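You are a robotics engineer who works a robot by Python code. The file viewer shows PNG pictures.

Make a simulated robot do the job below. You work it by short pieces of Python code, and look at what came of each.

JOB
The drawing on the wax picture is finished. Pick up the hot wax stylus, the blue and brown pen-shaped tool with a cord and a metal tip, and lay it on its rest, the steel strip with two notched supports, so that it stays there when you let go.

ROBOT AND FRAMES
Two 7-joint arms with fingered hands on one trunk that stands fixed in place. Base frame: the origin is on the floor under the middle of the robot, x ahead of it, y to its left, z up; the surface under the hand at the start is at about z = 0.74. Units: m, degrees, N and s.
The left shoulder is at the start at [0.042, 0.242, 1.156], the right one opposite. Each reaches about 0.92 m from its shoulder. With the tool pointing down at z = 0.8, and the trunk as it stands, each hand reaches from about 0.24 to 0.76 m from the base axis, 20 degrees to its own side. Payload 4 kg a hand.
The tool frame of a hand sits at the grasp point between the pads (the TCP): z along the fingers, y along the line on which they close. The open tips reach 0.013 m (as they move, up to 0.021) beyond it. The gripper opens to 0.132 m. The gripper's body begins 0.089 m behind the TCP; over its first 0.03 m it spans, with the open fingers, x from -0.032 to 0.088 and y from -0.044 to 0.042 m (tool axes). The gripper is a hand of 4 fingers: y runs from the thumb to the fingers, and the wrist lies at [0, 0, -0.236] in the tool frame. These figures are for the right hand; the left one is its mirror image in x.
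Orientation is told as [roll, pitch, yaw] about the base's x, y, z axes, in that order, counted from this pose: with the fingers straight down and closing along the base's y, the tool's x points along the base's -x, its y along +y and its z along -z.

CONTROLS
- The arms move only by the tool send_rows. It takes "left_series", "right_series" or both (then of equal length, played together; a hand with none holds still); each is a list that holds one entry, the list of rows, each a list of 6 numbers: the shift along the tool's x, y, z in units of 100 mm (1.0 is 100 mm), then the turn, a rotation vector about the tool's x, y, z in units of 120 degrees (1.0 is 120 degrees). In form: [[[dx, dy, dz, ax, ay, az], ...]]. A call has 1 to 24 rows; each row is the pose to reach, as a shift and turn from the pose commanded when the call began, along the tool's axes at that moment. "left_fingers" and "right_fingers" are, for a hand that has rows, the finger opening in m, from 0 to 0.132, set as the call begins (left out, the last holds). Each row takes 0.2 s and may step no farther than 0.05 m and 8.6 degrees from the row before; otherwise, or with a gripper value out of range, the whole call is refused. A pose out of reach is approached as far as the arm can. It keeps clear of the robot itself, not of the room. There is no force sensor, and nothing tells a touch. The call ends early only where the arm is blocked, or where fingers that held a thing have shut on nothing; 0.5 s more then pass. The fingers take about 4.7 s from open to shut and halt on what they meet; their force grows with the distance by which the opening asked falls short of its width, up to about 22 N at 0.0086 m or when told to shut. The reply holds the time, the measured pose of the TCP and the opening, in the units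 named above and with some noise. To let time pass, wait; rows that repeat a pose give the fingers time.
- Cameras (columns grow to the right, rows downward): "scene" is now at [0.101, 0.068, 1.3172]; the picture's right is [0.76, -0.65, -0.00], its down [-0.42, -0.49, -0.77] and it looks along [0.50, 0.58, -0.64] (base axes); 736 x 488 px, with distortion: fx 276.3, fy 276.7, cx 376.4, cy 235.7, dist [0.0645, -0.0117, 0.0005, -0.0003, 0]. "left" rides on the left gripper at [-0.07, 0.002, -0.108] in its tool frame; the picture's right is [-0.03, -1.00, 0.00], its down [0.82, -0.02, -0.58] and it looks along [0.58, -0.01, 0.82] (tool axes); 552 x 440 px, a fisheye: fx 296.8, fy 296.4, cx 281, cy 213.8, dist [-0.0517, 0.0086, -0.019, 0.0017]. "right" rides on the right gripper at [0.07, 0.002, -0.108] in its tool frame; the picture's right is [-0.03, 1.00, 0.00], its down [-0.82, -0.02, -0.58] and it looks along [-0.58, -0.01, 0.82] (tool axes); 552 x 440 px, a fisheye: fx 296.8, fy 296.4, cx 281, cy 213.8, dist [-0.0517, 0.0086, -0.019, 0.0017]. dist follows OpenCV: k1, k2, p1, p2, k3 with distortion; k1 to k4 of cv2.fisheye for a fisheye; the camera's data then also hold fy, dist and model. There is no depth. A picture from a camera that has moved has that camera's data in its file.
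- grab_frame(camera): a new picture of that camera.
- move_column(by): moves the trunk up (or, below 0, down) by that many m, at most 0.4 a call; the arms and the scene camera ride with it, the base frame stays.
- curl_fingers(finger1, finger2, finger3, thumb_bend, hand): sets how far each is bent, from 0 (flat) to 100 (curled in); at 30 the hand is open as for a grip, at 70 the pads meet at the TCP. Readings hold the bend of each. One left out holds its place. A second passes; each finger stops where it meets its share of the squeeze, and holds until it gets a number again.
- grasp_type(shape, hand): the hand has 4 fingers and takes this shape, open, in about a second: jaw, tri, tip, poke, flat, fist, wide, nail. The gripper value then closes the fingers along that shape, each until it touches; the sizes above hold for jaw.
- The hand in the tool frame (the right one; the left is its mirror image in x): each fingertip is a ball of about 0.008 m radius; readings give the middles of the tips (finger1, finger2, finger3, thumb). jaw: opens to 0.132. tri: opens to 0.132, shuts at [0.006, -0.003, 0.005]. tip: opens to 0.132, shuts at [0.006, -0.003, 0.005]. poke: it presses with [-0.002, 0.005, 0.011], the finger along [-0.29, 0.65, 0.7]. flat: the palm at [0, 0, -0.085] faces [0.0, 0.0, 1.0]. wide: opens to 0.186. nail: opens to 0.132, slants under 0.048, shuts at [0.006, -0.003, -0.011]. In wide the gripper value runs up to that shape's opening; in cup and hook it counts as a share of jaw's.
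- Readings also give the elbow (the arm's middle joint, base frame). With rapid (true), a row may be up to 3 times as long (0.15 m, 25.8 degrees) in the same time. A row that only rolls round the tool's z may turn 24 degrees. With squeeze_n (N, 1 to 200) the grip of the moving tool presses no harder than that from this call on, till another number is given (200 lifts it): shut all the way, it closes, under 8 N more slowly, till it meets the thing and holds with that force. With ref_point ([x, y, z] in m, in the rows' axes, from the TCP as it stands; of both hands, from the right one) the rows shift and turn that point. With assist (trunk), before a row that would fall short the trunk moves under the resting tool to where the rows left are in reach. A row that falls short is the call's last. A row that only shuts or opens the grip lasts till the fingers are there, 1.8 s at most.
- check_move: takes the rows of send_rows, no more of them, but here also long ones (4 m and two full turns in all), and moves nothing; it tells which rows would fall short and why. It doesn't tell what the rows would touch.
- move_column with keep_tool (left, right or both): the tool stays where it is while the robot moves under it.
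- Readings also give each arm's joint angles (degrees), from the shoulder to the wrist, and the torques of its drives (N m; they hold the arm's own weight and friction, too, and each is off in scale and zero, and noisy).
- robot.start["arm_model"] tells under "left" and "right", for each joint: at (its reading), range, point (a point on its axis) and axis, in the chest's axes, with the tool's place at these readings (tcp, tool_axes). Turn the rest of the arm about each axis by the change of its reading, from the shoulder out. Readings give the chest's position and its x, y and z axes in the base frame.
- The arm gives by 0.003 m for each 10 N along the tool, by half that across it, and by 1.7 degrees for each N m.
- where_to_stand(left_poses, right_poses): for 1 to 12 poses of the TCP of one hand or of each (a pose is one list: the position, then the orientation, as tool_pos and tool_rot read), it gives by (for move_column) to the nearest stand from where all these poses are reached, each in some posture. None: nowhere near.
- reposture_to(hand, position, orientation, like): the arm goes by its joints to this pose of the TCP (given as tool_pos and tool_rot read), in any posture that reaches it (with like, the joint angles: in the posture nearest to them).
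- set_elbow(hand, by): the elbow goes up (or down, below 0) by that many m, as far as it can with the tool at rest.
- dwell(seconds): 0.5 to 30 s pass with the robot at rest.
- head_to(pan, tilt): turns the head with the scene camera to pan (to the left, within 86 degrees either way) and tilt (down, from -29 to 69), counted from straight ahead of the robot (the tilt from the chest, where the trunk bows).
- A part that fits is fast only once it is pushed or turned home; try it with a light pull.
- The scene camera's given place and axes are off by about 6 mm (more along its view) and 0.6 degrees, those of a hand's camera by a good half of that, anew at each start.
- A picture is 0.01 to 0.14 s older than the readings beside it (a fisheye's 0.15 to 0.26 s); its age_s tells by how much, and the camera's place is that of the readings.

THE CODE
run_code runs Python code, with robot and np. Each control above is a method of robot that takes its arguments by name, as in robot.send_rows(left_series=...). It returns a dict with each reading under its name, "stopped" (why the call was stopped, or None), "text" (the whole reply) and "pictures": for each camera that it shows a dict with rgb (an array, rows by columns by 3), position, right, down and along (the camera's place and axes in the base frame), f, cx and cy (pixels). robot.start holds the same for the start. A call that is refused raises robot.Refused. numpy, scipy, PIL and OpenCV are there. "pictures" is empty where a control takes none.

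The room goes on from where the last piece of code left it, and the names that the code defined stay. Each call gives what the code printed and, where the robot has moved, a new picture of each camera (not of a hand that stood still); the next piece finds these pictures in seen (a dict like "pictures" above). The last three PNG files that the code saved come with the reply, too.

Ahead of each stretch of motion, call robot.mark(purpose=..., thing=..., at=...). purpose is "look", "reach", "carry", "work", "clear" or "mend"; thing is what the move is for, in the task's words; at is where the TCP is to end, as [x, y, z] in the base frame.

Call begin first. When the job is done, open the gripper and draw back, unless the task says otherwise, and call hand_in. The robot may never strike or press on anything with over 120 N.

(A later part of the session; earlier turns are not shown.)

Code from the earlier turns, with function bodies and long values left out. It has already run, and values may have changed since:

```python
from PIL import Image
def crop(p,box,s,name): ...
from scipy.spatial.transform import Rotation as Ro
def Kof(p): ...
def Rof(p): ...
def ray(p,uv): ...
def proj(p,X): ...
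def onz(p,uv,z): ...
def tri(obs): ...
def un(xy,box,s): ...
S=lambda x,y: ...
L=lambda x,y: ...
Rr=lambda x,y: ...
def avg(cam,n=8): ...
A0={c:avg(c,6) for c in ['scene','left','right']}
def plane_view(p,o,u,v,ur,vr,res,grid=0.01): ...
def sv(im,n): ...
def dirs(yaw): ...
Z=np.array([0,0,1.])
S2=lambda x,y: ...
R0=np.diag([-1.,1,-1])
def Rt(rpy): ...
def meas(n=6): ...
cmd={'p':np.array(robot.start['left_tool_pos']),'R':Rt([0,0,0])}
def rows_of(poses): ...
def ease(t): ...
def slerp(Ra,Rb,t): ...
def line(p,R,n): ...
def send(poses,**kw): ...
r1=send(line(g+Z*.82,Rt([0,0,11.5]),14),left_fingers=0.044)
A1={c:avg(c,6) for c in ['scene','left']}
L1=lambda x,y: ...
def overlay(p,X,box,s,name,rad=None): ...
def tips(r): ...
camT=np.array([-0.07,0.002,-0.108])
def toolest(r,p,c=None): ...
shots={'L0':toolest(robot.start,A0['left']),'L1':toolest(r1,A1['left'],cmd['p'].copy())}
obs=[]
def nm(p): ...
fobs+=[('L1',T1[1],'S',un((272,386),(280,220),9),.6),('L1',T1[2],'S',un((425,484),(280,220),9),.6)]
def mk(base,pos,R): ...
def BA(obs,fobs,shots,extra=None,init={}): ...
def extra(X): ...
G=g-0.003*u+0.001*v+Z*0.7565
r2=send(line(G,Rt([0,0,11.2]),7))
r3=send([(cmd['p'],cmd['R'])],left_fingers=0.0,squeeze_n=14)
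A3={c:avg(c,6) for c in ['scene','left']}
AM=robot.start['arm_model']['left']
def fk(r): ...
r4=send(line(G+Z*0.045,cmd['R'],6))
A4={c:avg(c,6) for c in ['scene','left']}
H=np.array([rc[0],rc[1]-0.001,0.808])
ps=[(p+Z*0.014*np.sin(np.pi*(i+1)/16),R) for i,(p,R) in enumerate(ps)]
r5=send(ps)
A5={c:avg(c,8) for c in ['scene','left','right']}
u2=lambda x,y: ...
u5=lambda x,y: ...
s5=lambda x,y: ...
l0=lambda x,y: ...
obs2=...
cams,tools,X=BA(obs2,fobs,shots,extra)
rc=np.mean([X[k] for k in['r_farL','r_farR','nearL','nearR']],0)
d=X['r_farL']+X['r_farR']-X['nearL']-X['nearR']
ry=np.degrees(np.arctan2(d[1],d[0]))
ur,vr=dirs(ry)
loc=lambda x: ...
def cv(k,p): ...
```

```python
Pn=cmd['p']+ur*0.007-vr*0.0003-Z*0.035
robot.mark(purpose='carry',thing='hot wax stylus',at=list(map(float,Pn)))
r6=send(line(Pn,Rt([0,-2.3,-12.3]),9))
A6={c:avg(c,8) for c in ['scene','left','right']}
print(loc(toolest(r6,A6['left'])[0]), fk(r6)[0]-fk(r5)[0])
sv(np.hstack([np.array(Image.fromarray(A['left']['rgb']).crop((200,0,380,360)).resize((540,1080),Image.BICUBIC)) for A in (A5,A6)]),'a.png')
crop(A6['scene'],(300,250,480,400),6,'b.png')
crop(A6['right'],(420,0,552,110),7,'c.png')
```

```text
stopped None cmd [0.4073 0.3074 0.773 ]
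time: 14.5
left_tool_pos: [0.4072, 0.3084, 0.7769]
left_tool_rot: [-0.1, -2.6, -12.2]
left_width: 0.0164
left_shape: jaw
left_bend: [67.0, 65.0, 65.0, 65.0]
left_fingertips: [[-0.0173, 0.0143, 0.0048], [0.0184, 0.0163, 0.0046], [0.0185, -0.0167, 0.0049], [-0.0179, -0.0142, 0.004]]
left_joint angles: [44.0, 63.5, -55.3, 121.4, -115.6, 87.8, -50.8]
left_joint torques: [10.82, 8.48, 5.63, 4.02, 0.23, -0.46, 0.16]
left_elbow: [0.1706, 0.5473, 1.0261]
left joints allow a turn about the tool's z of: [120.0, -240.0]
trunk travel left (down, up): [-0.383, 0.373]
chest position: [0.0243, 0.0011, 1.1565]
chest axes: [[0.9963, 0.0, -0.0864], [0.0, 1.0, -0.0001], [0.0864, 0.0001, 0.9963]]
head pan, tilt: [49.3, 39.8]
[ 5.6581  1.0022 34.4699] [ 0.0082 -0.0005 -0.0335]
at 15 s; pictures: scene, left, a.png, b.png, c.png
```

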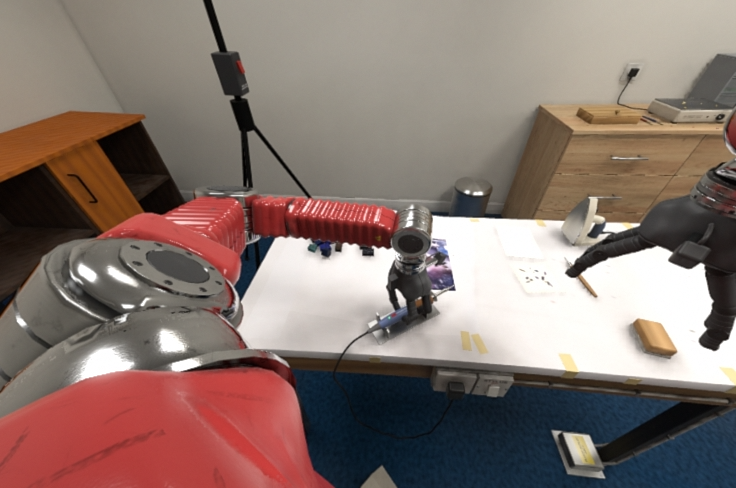

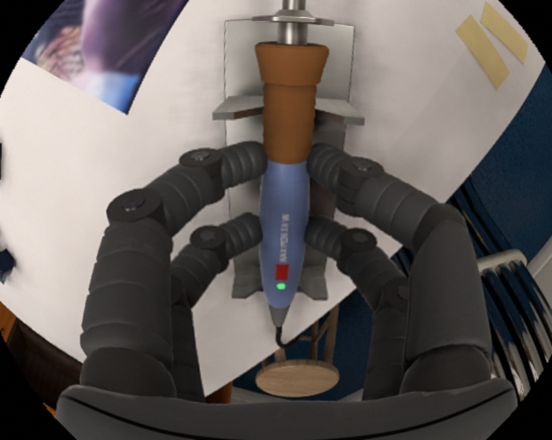

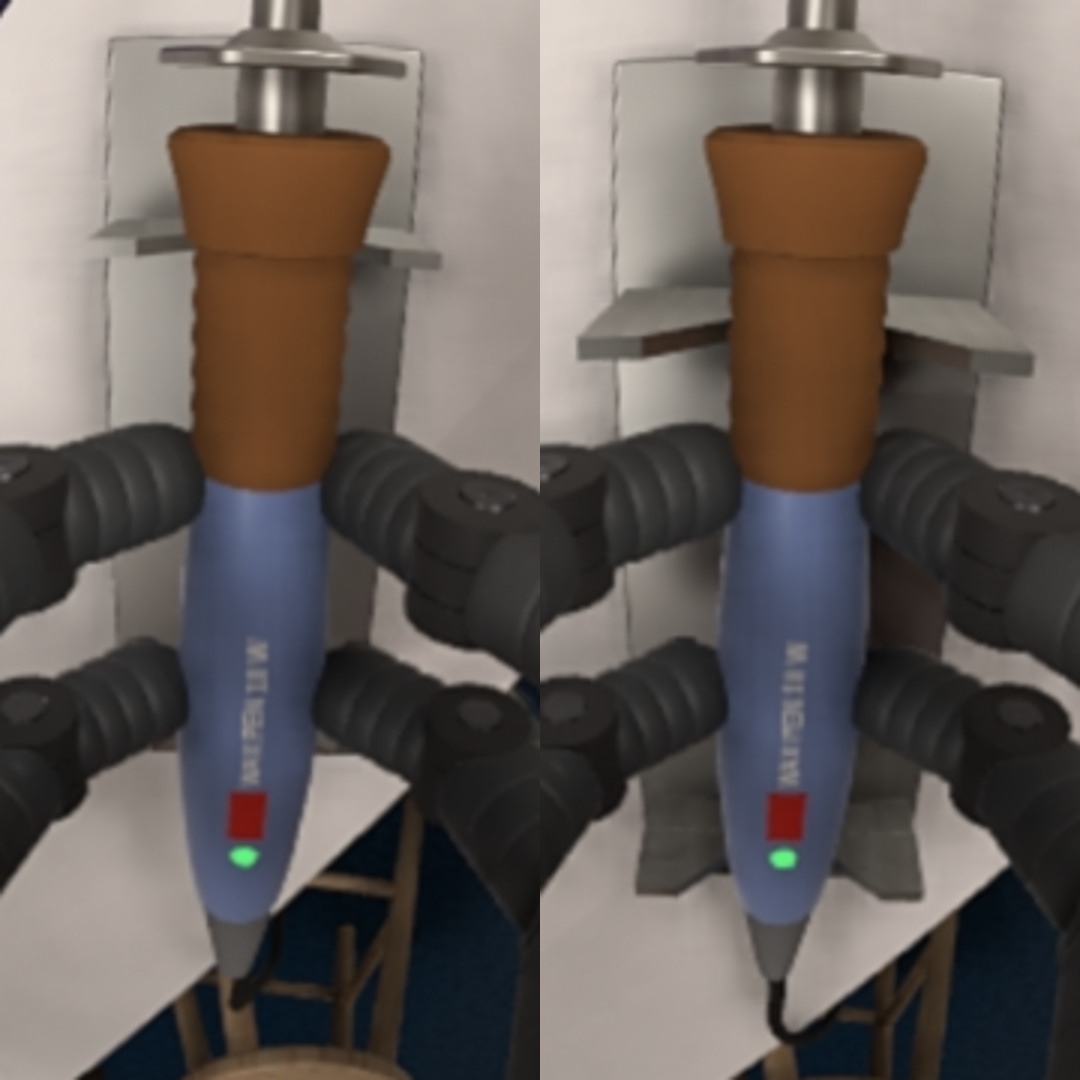

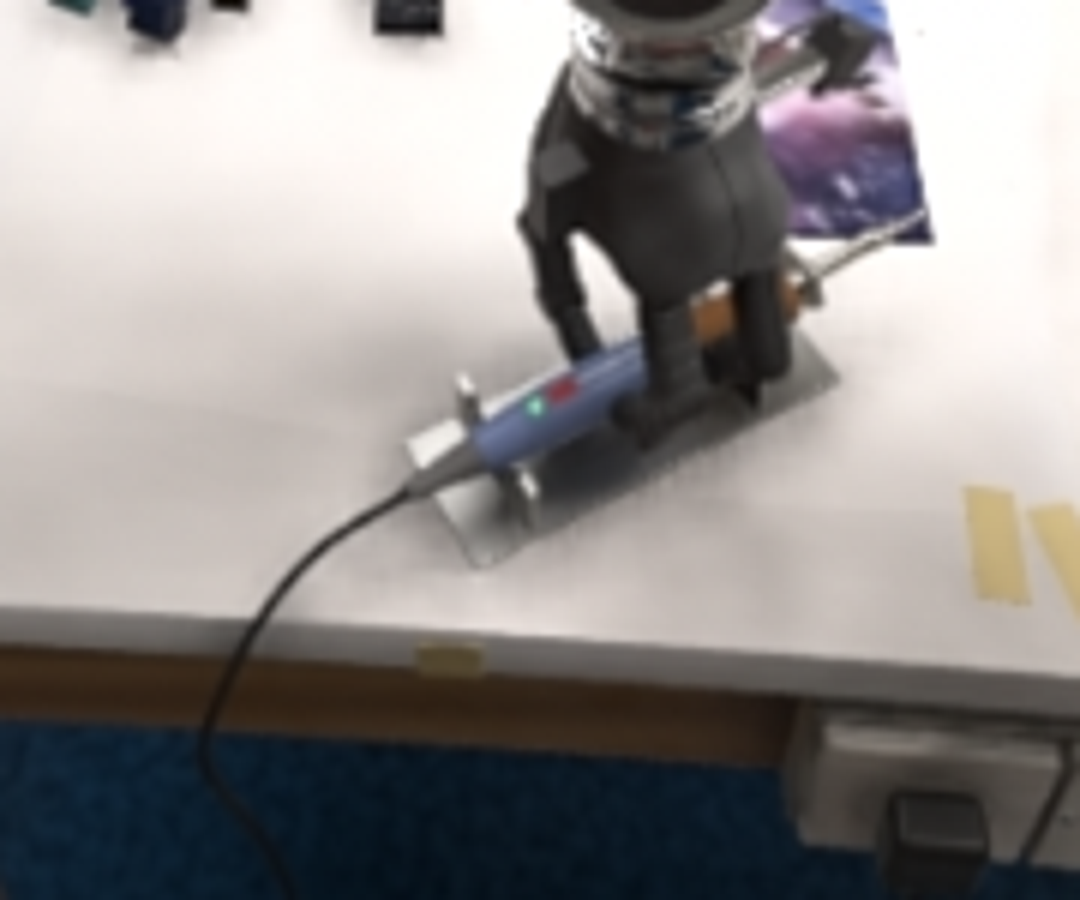

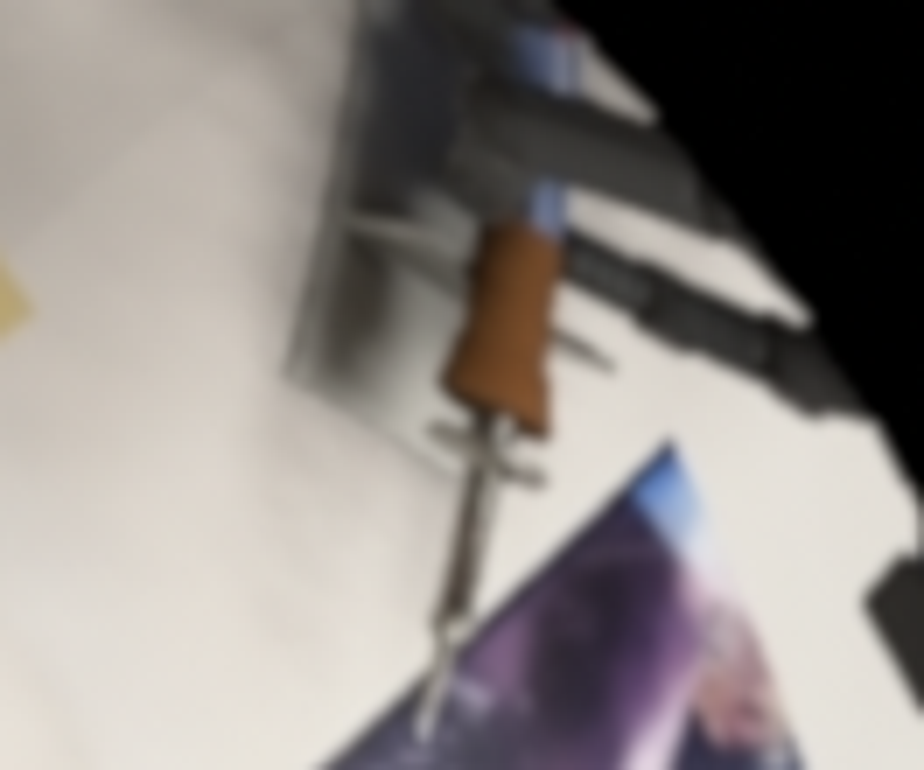

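```python
shots['L6']=toolest(r6,A6['left'])
u6=lambda x,y:un((x-540,y),(200,0),3)
obs3=[o for o in obs2 if o[0]!='nearRin']+[('r_farL','L6',u6(614,62),.5),('r_farR','L6',u6(1003,77),.5),('farRtop','L6',u6(1032,363),.5),('farLtop','L6',u6(579,349),.5),('nearRtop','L6',u6(923,896),.5),
('green6','L6',u6(783,859),.4),('green6','S',s5(536,405),.4),('red6','L6',u6(786,816),.4),('red6','S',s5(561,389),.4),('collar6','L6',u6(819,61),.6),('collar6','R',Rr(488,455)[1],.6)]
cams,tools,X=BA(obs3,fobs,shots,extra)
rc=np.mean([X[k] for k in['r_farL','r_farR','nearL','nearR']],0)
for k in ['farRtop','farLtop','nearRtop','green6','red6','collar6']: print(k,loc(X[k]).round(1))
print('tcp',loc(tools['L6'][0]))
def onplane(c,uv,a):
    o,d=ray(c,uv); return loc(o+d*((rc+ur*a-o)@ur)/(d@ur)).round(1)
af=(loc(X['farRtop'])[0]+1.5)/1000; an=(loc(X['nearRtop'])[0]+1.5)/1000
for xy in [(580,339),(642,337),(728,319),(888,328),(970,347),(1031,352),(627,288),(980,300)]: print('far',onplane(cams['L6'],u6(*xy),af))
for xy in [(637,890),(676,890),(718,862),(840,866),(880,893),(922,894),(648,828),(915,832)]: print('near',onplane(cams['L6'],u6(*xy),an))
crop(A6['left'],(205,85,375,140),7,'a.png')
crop(A6['left'],(220,255,340,350),9,'b.png')
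```

```text
chi2 49.27958632656607 86
[[-0.003  -0.0036  0.0047 -0.004   0.0001 -0.0088]
 [ 0.0053  0.     -0.0006 -0.0011 -0.005  -0.0042]
 [ 0.0009  0.0011  0.0034  0.0015  0.0033  0.0023]
 [-0.0003 -0.0001  0.0003 -0.0002  0.0003 -0.0002]
 [ 0.0011 -0.0005 -0.0001 -0.0002 -0.0003  0.0004]
 [-0.0002  0.      0.      0.      0.     -0.0001]
 [-0.0008 -0.      0.      0.0001  0.0002 -0.0004]
 [-0.0005  0.001   0.0006  0.0003 -0.0001  0.0003]
 [ 0.0005 -0.0003 -0.0009  0.      0.0001 -0.0001]]
collar [0.3907 0.5367 0.7568] [0.0008 0.0007 0.0062]
collar5 [0.4724 0.2935 0.8123] [0.0006 0.0005 0.0015]
collar6 [0.4805 0.2916 0.777 ] [0.0006 0.0006 0.0017]
cord [0.2128 0.5015 0.7538] [0.0018 0.0009 0.002 ]
farLtop [0.4515 0.3261 0.7802] [0.0006 0.0006 0.0017]
farRtop [0.4392 0.2724 0.779 ] [0.0008 0.0007 0.0022]
green [0.2684 0.5129 0.7632] [0.0009 0.0006 0.0012]
green5 [0.3513 0.3209 0.8107] [0.0009 0.0005 0.001 ]
green6 [0.3592 0.3188 0.7768] [0.0009 0.0005 0.001 ]
nearL [0.3251 0.3563 0.7426] [0.0006 0.0007 0.0009]
nearR [0.3124 0.2987 0.7429] [0.0007 0.0008 0.0009]
nearRtop [0.3362 0.2954 0.7706] [0.0008 0.0006 0.001 ]
pic [0.4589 0.3836 0.7416] [0.0006 0.0006 0.0008]
r_farL [0.4902 0.32   0.7427] [0.0006 0.0006 0.0009]
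r_farR [0.4775 0.2617 0.7427] [0.0006 0.0006 0.001 ]
red [0.2802 0.5151 0.7639] [0.0009 0.0006 0.0012]
red5 [0.3629 0.3183 0.8129] [0.0009 0.0005 0.001 ]
red6 [0.3706 0.3162 0.778 ] [0.0009 0.0005 0.0011]
tip [0.45   0.5479 0.7577] [0.0014 0.0016 0.0047]
farRtop [ 45.  -27.7  36.2]
farLtop [45.4 27.3 37.5]
nearRtop [-60.6 -27.5  27.9]
green6 [-43.2   0.3  34.1]
red6 [-31.5   0.2  35.3]
collar6 [81.1 -0.1 34.2]
tcp [ 6.6493  0.5116 33.0323]
far [46.5 27.3 37.4]
far [46.5 19.7 37.1]
far [46.5 10.1 26.6]
far [ 46.5 -10.5  28.8]
far [ 46.5 -19.6  36.5]
far [ 46.5 -27.5  36.2]
far [46.5 27.4  1.6]
far [ 46.5 -28.4   1.7]
near [-59.1  27.9  28.9]
near [-59.1  20.4  28.4]
near [-59.1  12.7  20.5]
near [-59.1 -11.4  21. ]
near [-59.1 -18.8  28.3]
near [-59.1 -27.   28.7]
near [-59.1  27.6  11.6]
near [-59.1 -27.5  11.4]
at 15 s; pictures: a.png, b.png
```

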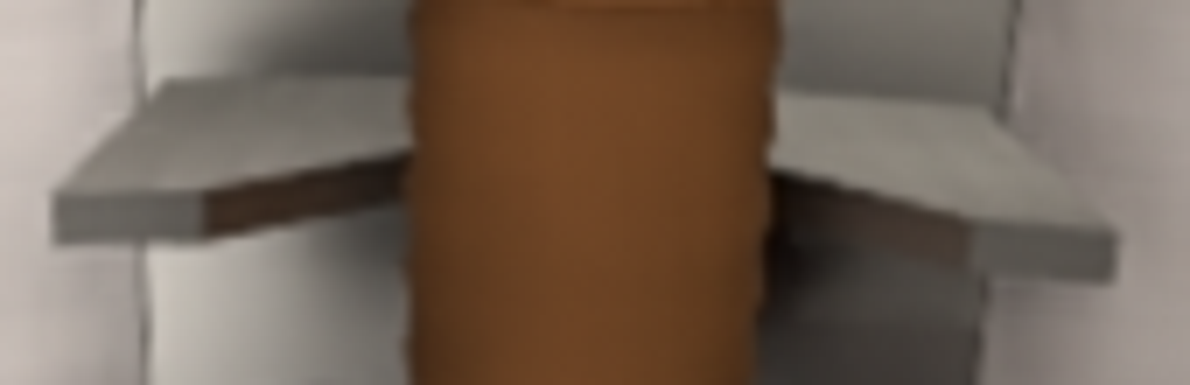

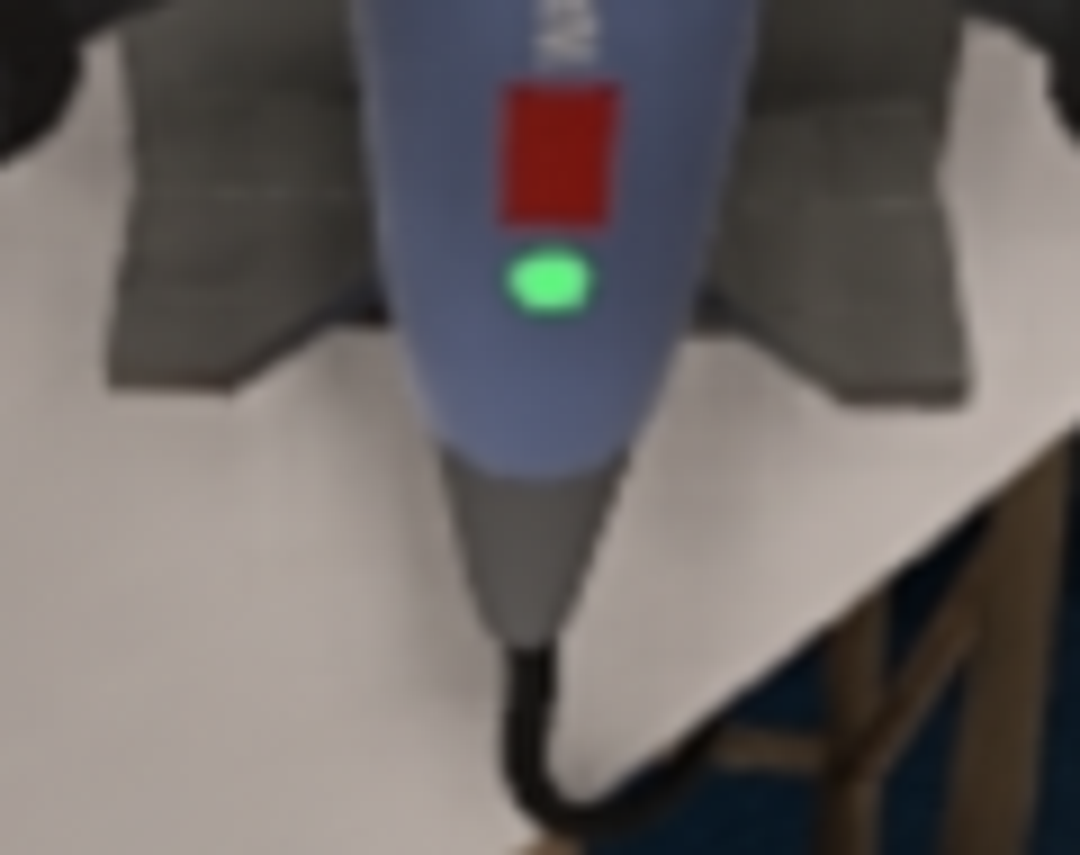

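```python
robot.mark(purpose='clear',thing='hot wax stylus',at=[0.395,0.37,0.93])
r7=send([(cmd['p'],cmd['R'])],left_fingers=0.05)
A7={c:avg(c,4) for c in ['scene','left']}
sv(np.hstack([np.array(Image.fromarray(A['left']['rgb']).crop((200,0,380,360)).resize((540,1080),Image.BICUBIC)) for A in (A6,A7)]),'a.png')
crop(A7['scene'],(300,250,480,400),6,'b.png')
```

```text
stopped None cmd [0.4073 0.3074 0.773 ]
time: 16.5
left_tool_pos: [0.4083, 0.3087, 0.7751]
left_tool_rot: [-0.1, -2.6, -12.2]
left_width: 0.0505
left_shape: jaw
left_bend: [55.0, 55.0, 55.0, 54.0]
left_fingertips: [[-0.0183, 0.0328, 0.005], [0.019, 0.0329, 0.0054], [0.018, -0.0316, 0.0054], [-0.0183, -0.0328, 0.0055]]
left_joint angles: [43.9, 63.4, -55.4, 121.4, -115.7, 87.8, -50.8]
left_joint torques: [12.23, 10.32, 6.58, 4.19, 0.03, -0.24, 0.12]
left_elbow: [0.1707, 0.5466, 1.0258]
left joints allow a turn about the tool's z of: [120.0, -240.0]
trunk travel left (down, up): [-0.383, 0.373]
chest position: [0.0246, 0.0011, 1.1564]
chest axes: [[0.9962, 0.0, -0.0867], [-0.0001, 1.0, -0.0001], [0.0867, 0.0001, 0.9962]]
head pan, tilt: [49.3, 39.8]
at 17 s; pictures: scene, left, a.png, b.png
```

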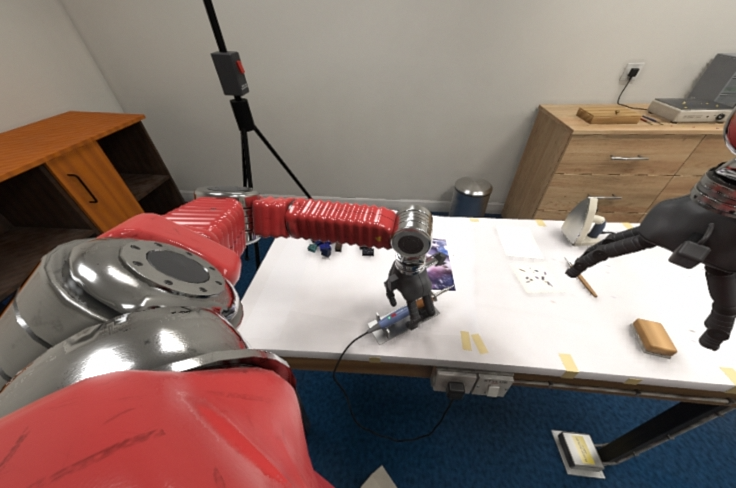

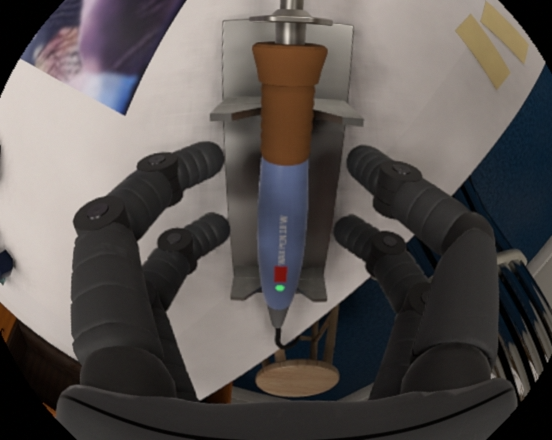

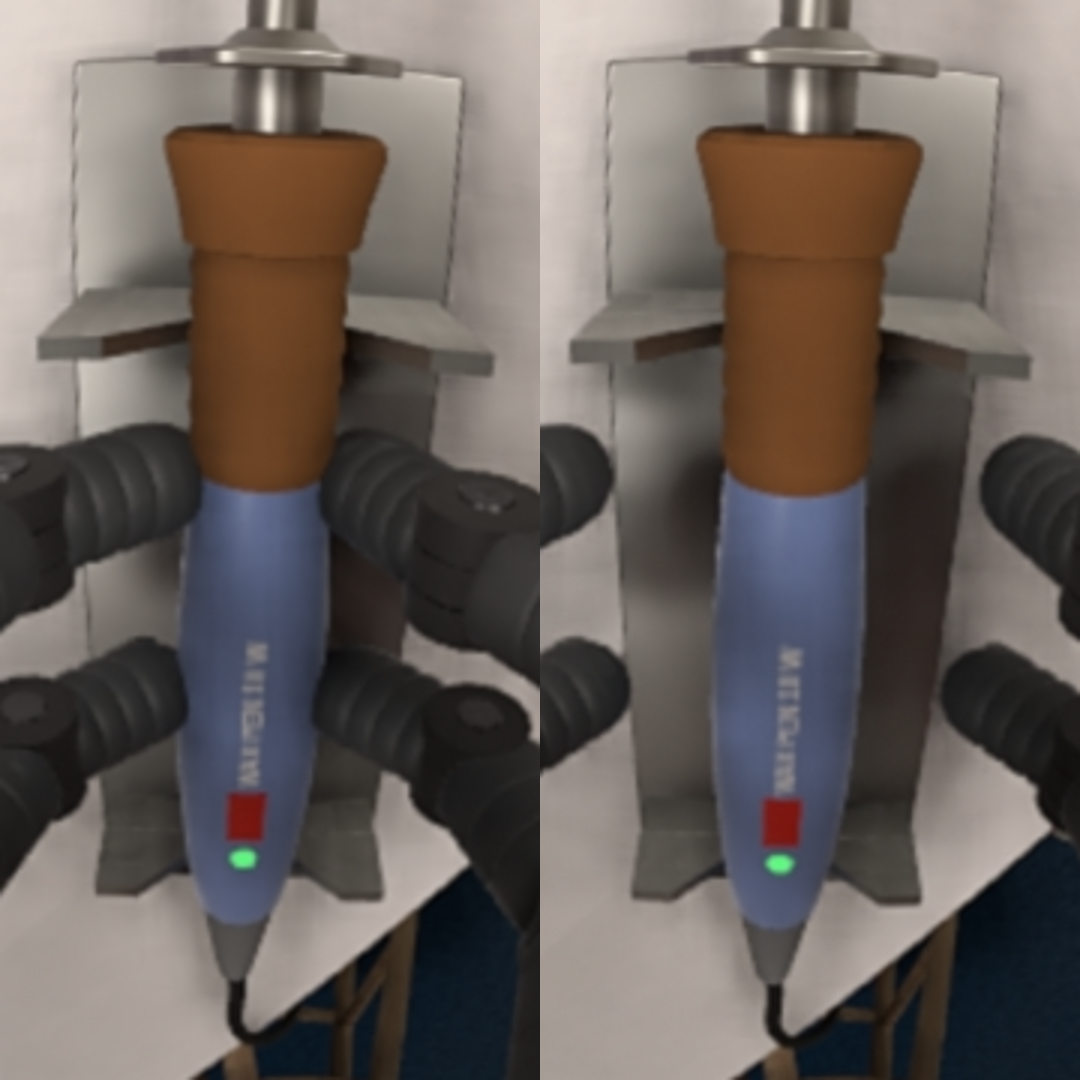

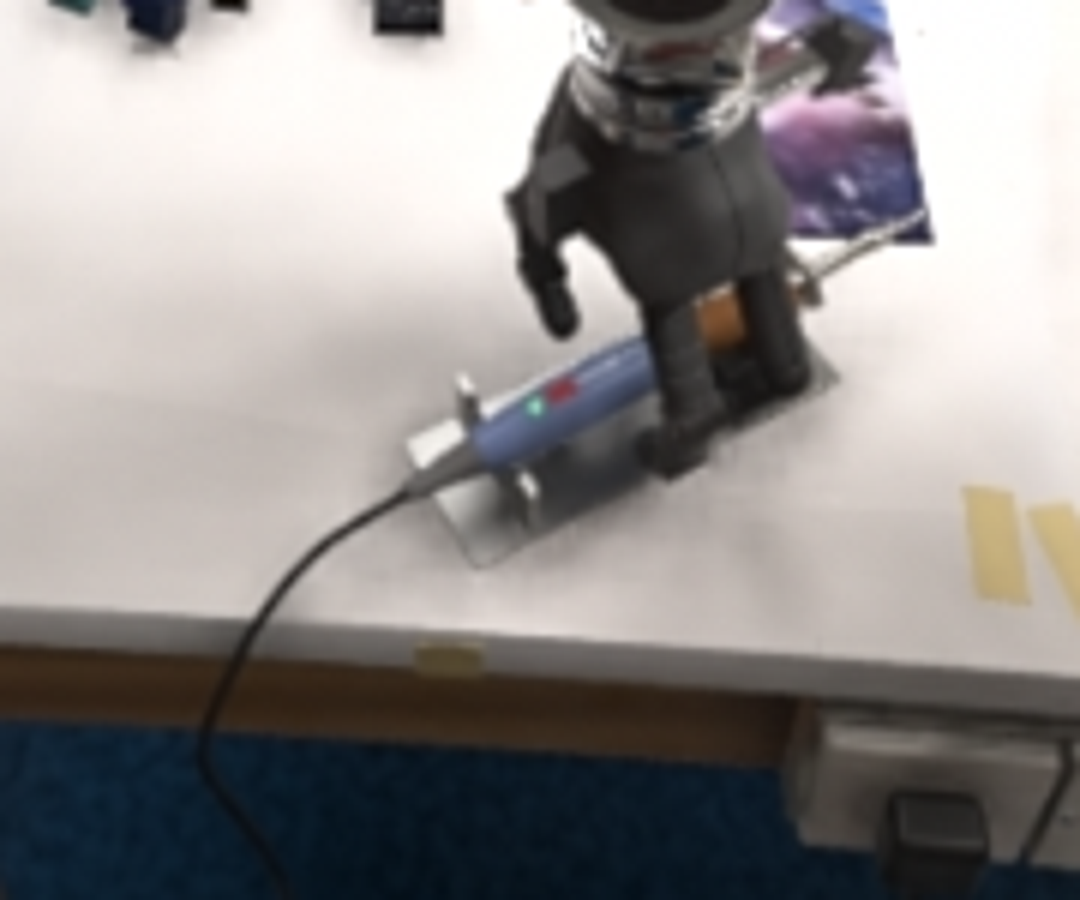

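```python
E=np.array([0.41,0.37,0.93]); p0=cmd['p'].copy(); ps=[]
for i in range(11):
    s=ease((i+1)/11); w=max(0,(s-.25)/.75)**2
    ps.append((np.r_[p0[:2]+(E-p0)[:2]*w,p0[2]+(E[2]-p0[2])*s],slerp(cmd['R'],Rt([0,0,-12.3]),s)))
t=robot.check_move(left_series=rows_of(ps))['text']; print(t)
if 'every row is in reach' in t:
    robot.mark(purpose='clear',thing='hot wax stylus',at=list(map(float,E)))
    r8=send(ps,left_fingers=0.11)
    B1=avg('scene',4)
    import time; time.sleep(3)
    B2=avg('scene',4)
    sv(np.vstack([np.array(Image.fromarray(B['rgb']).crop((320,275,480,365)).resize((960,540),Image.BICUBIC)) for B in (B1,B2)]),'a.png')
    sv(np.vstack([np.array(Image.fromarray(B['rgb']).crop((280,190,700,370)).resize((1260,540),Image.BICUBIC)) for B in (A0['scene'],B2)]),'b.png')
```

```text
every row is in reach
left fingertips at the last pose, as now bent (base frame): [[0.434, 0.399, 0.927], [0.399, 0.407, 0.927], [0.385, 0.343, 0.927], [0.42, 0.335, 0.927]]
stopped None cmd [0.41 0.37 0.93]
time: 19.1
left_tool_pos: [0.4114, 0.3717, 0.9325]
left_tool_rot: [0.1, 0.0, -12.3]
left_width: 0.1104
left_shape: jaw
left_bend: [37.0, 37.0, 37.0, 37.0]
left_fingertips: [[-0.0175, 0.0637, 0.0053], [0.0177, 0.0634, 0.0058], [0.018, -0.0627, 0.0062], [-0.018, -0.0633, 0.0065]]
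left_joint angles: [57.7, 71.5, -44.3, 121.0, -94.7, 104.1, -57.9]
left_joint torques: [12.49, 9.93, 7.25, 1.64, 0.17, -0.13, 0.2]
left_elbow: [0.1598, 0.5722, 1.0918]
left joints allow a turn about the tool's z of: [110.0, -230.0]
trunk travel left (down, up): [-0.383, 0.373]
chest position: [0.0247, 0.001, 1.1564]
chest axes: [[0.9962, 0.0, -0.0869], [0.0, 1.0, 0.0], [0.0869, 0.0, 0.9962]]
head pan, tilt: [49.3, 39.8]
at 19 s; pictures: scene, left, a.png, b.png
```

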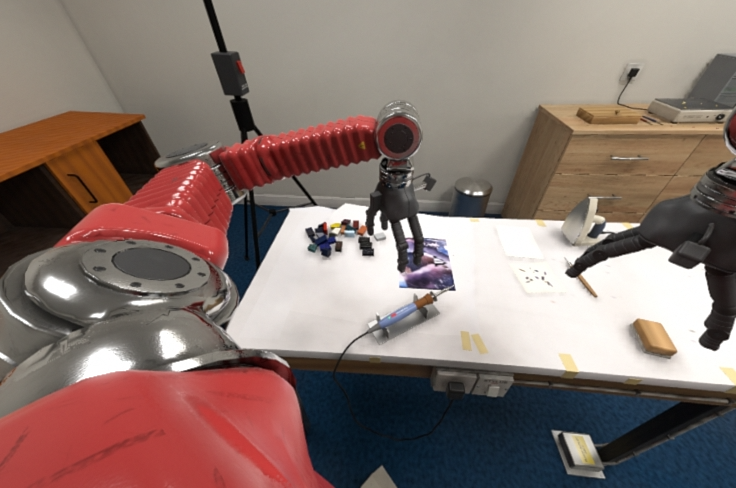

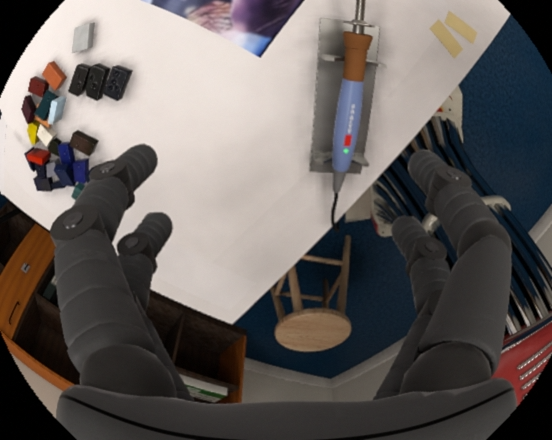

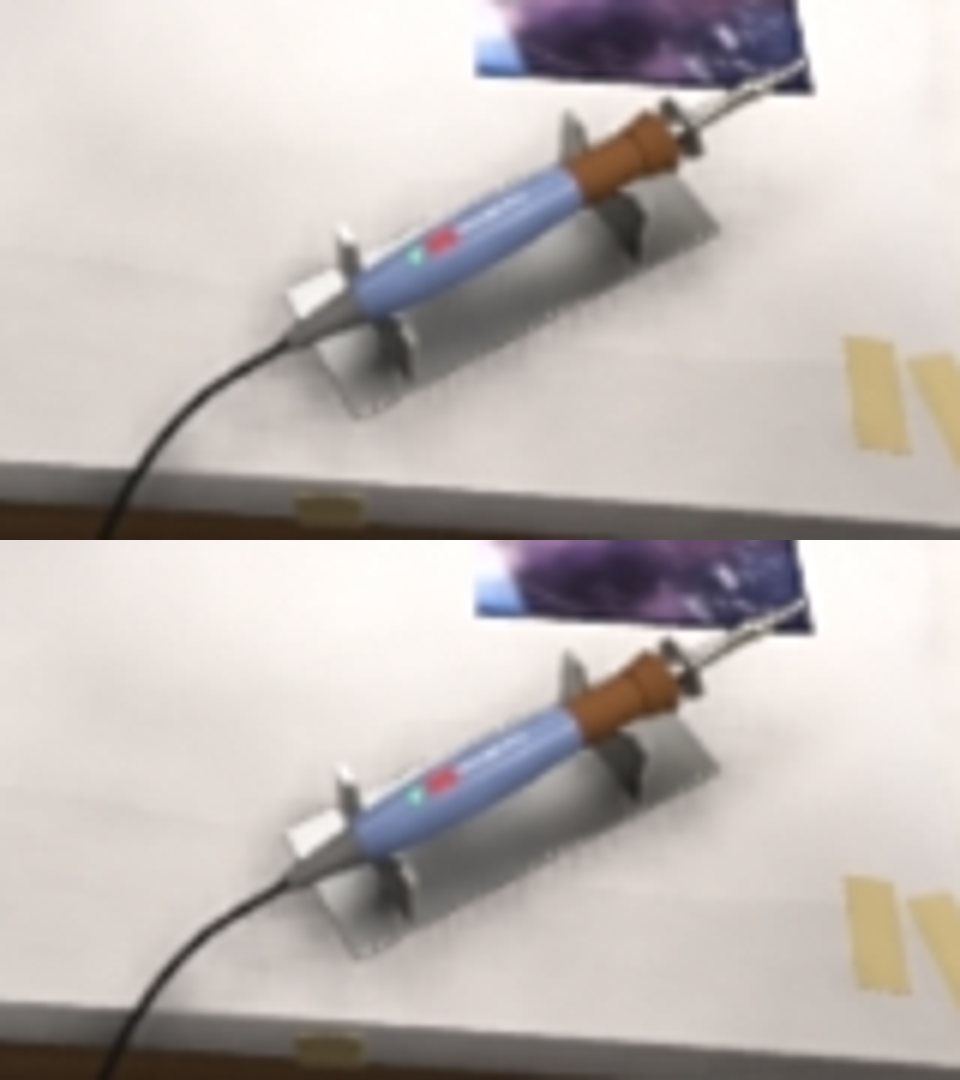

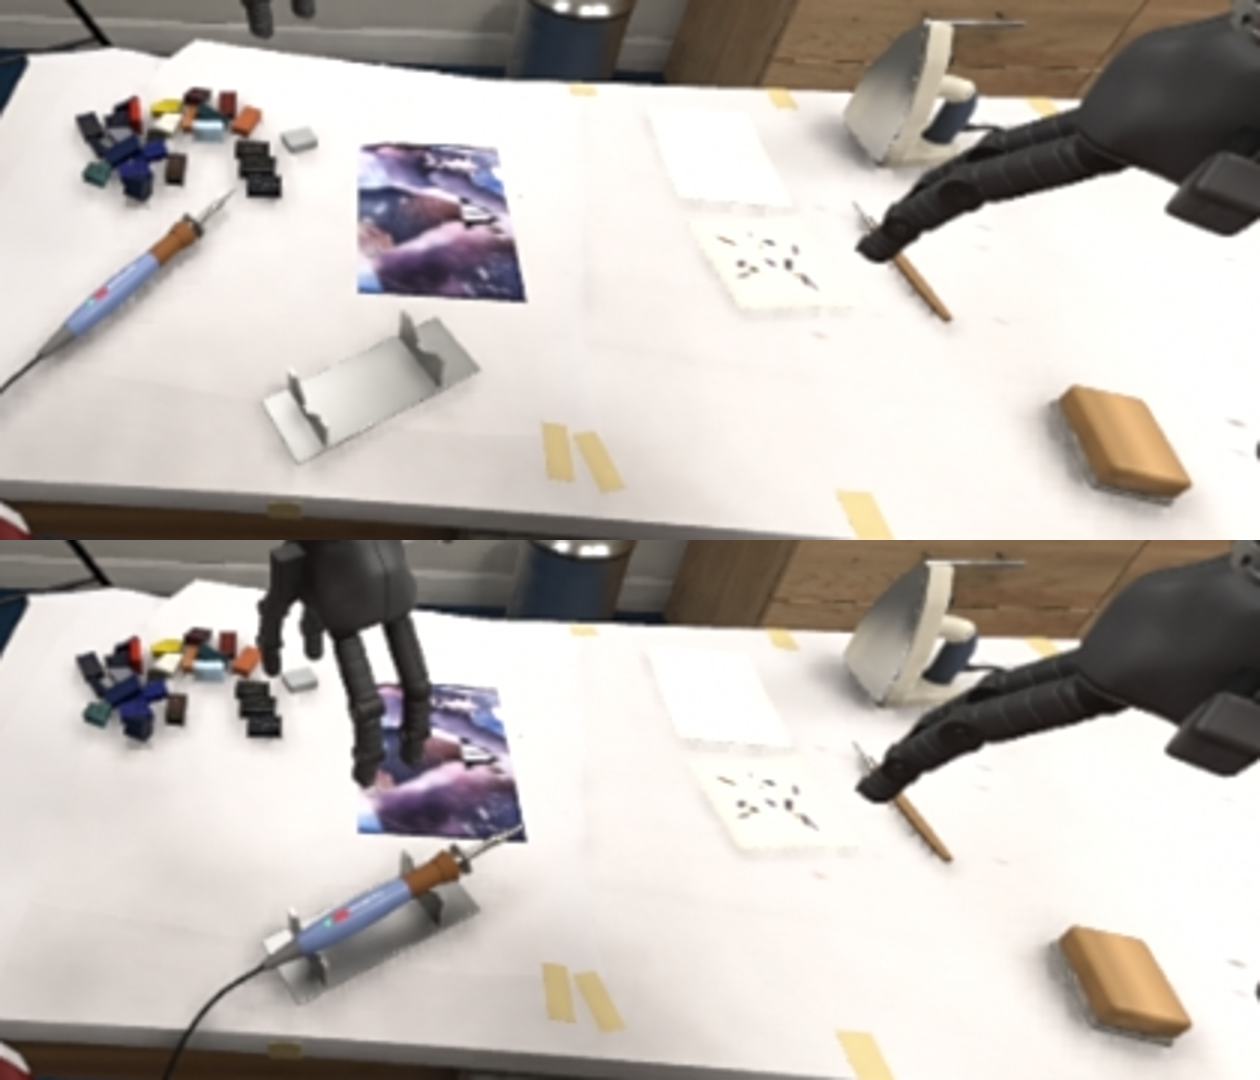

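Request:
hand_in()

```text
Handed in.
```

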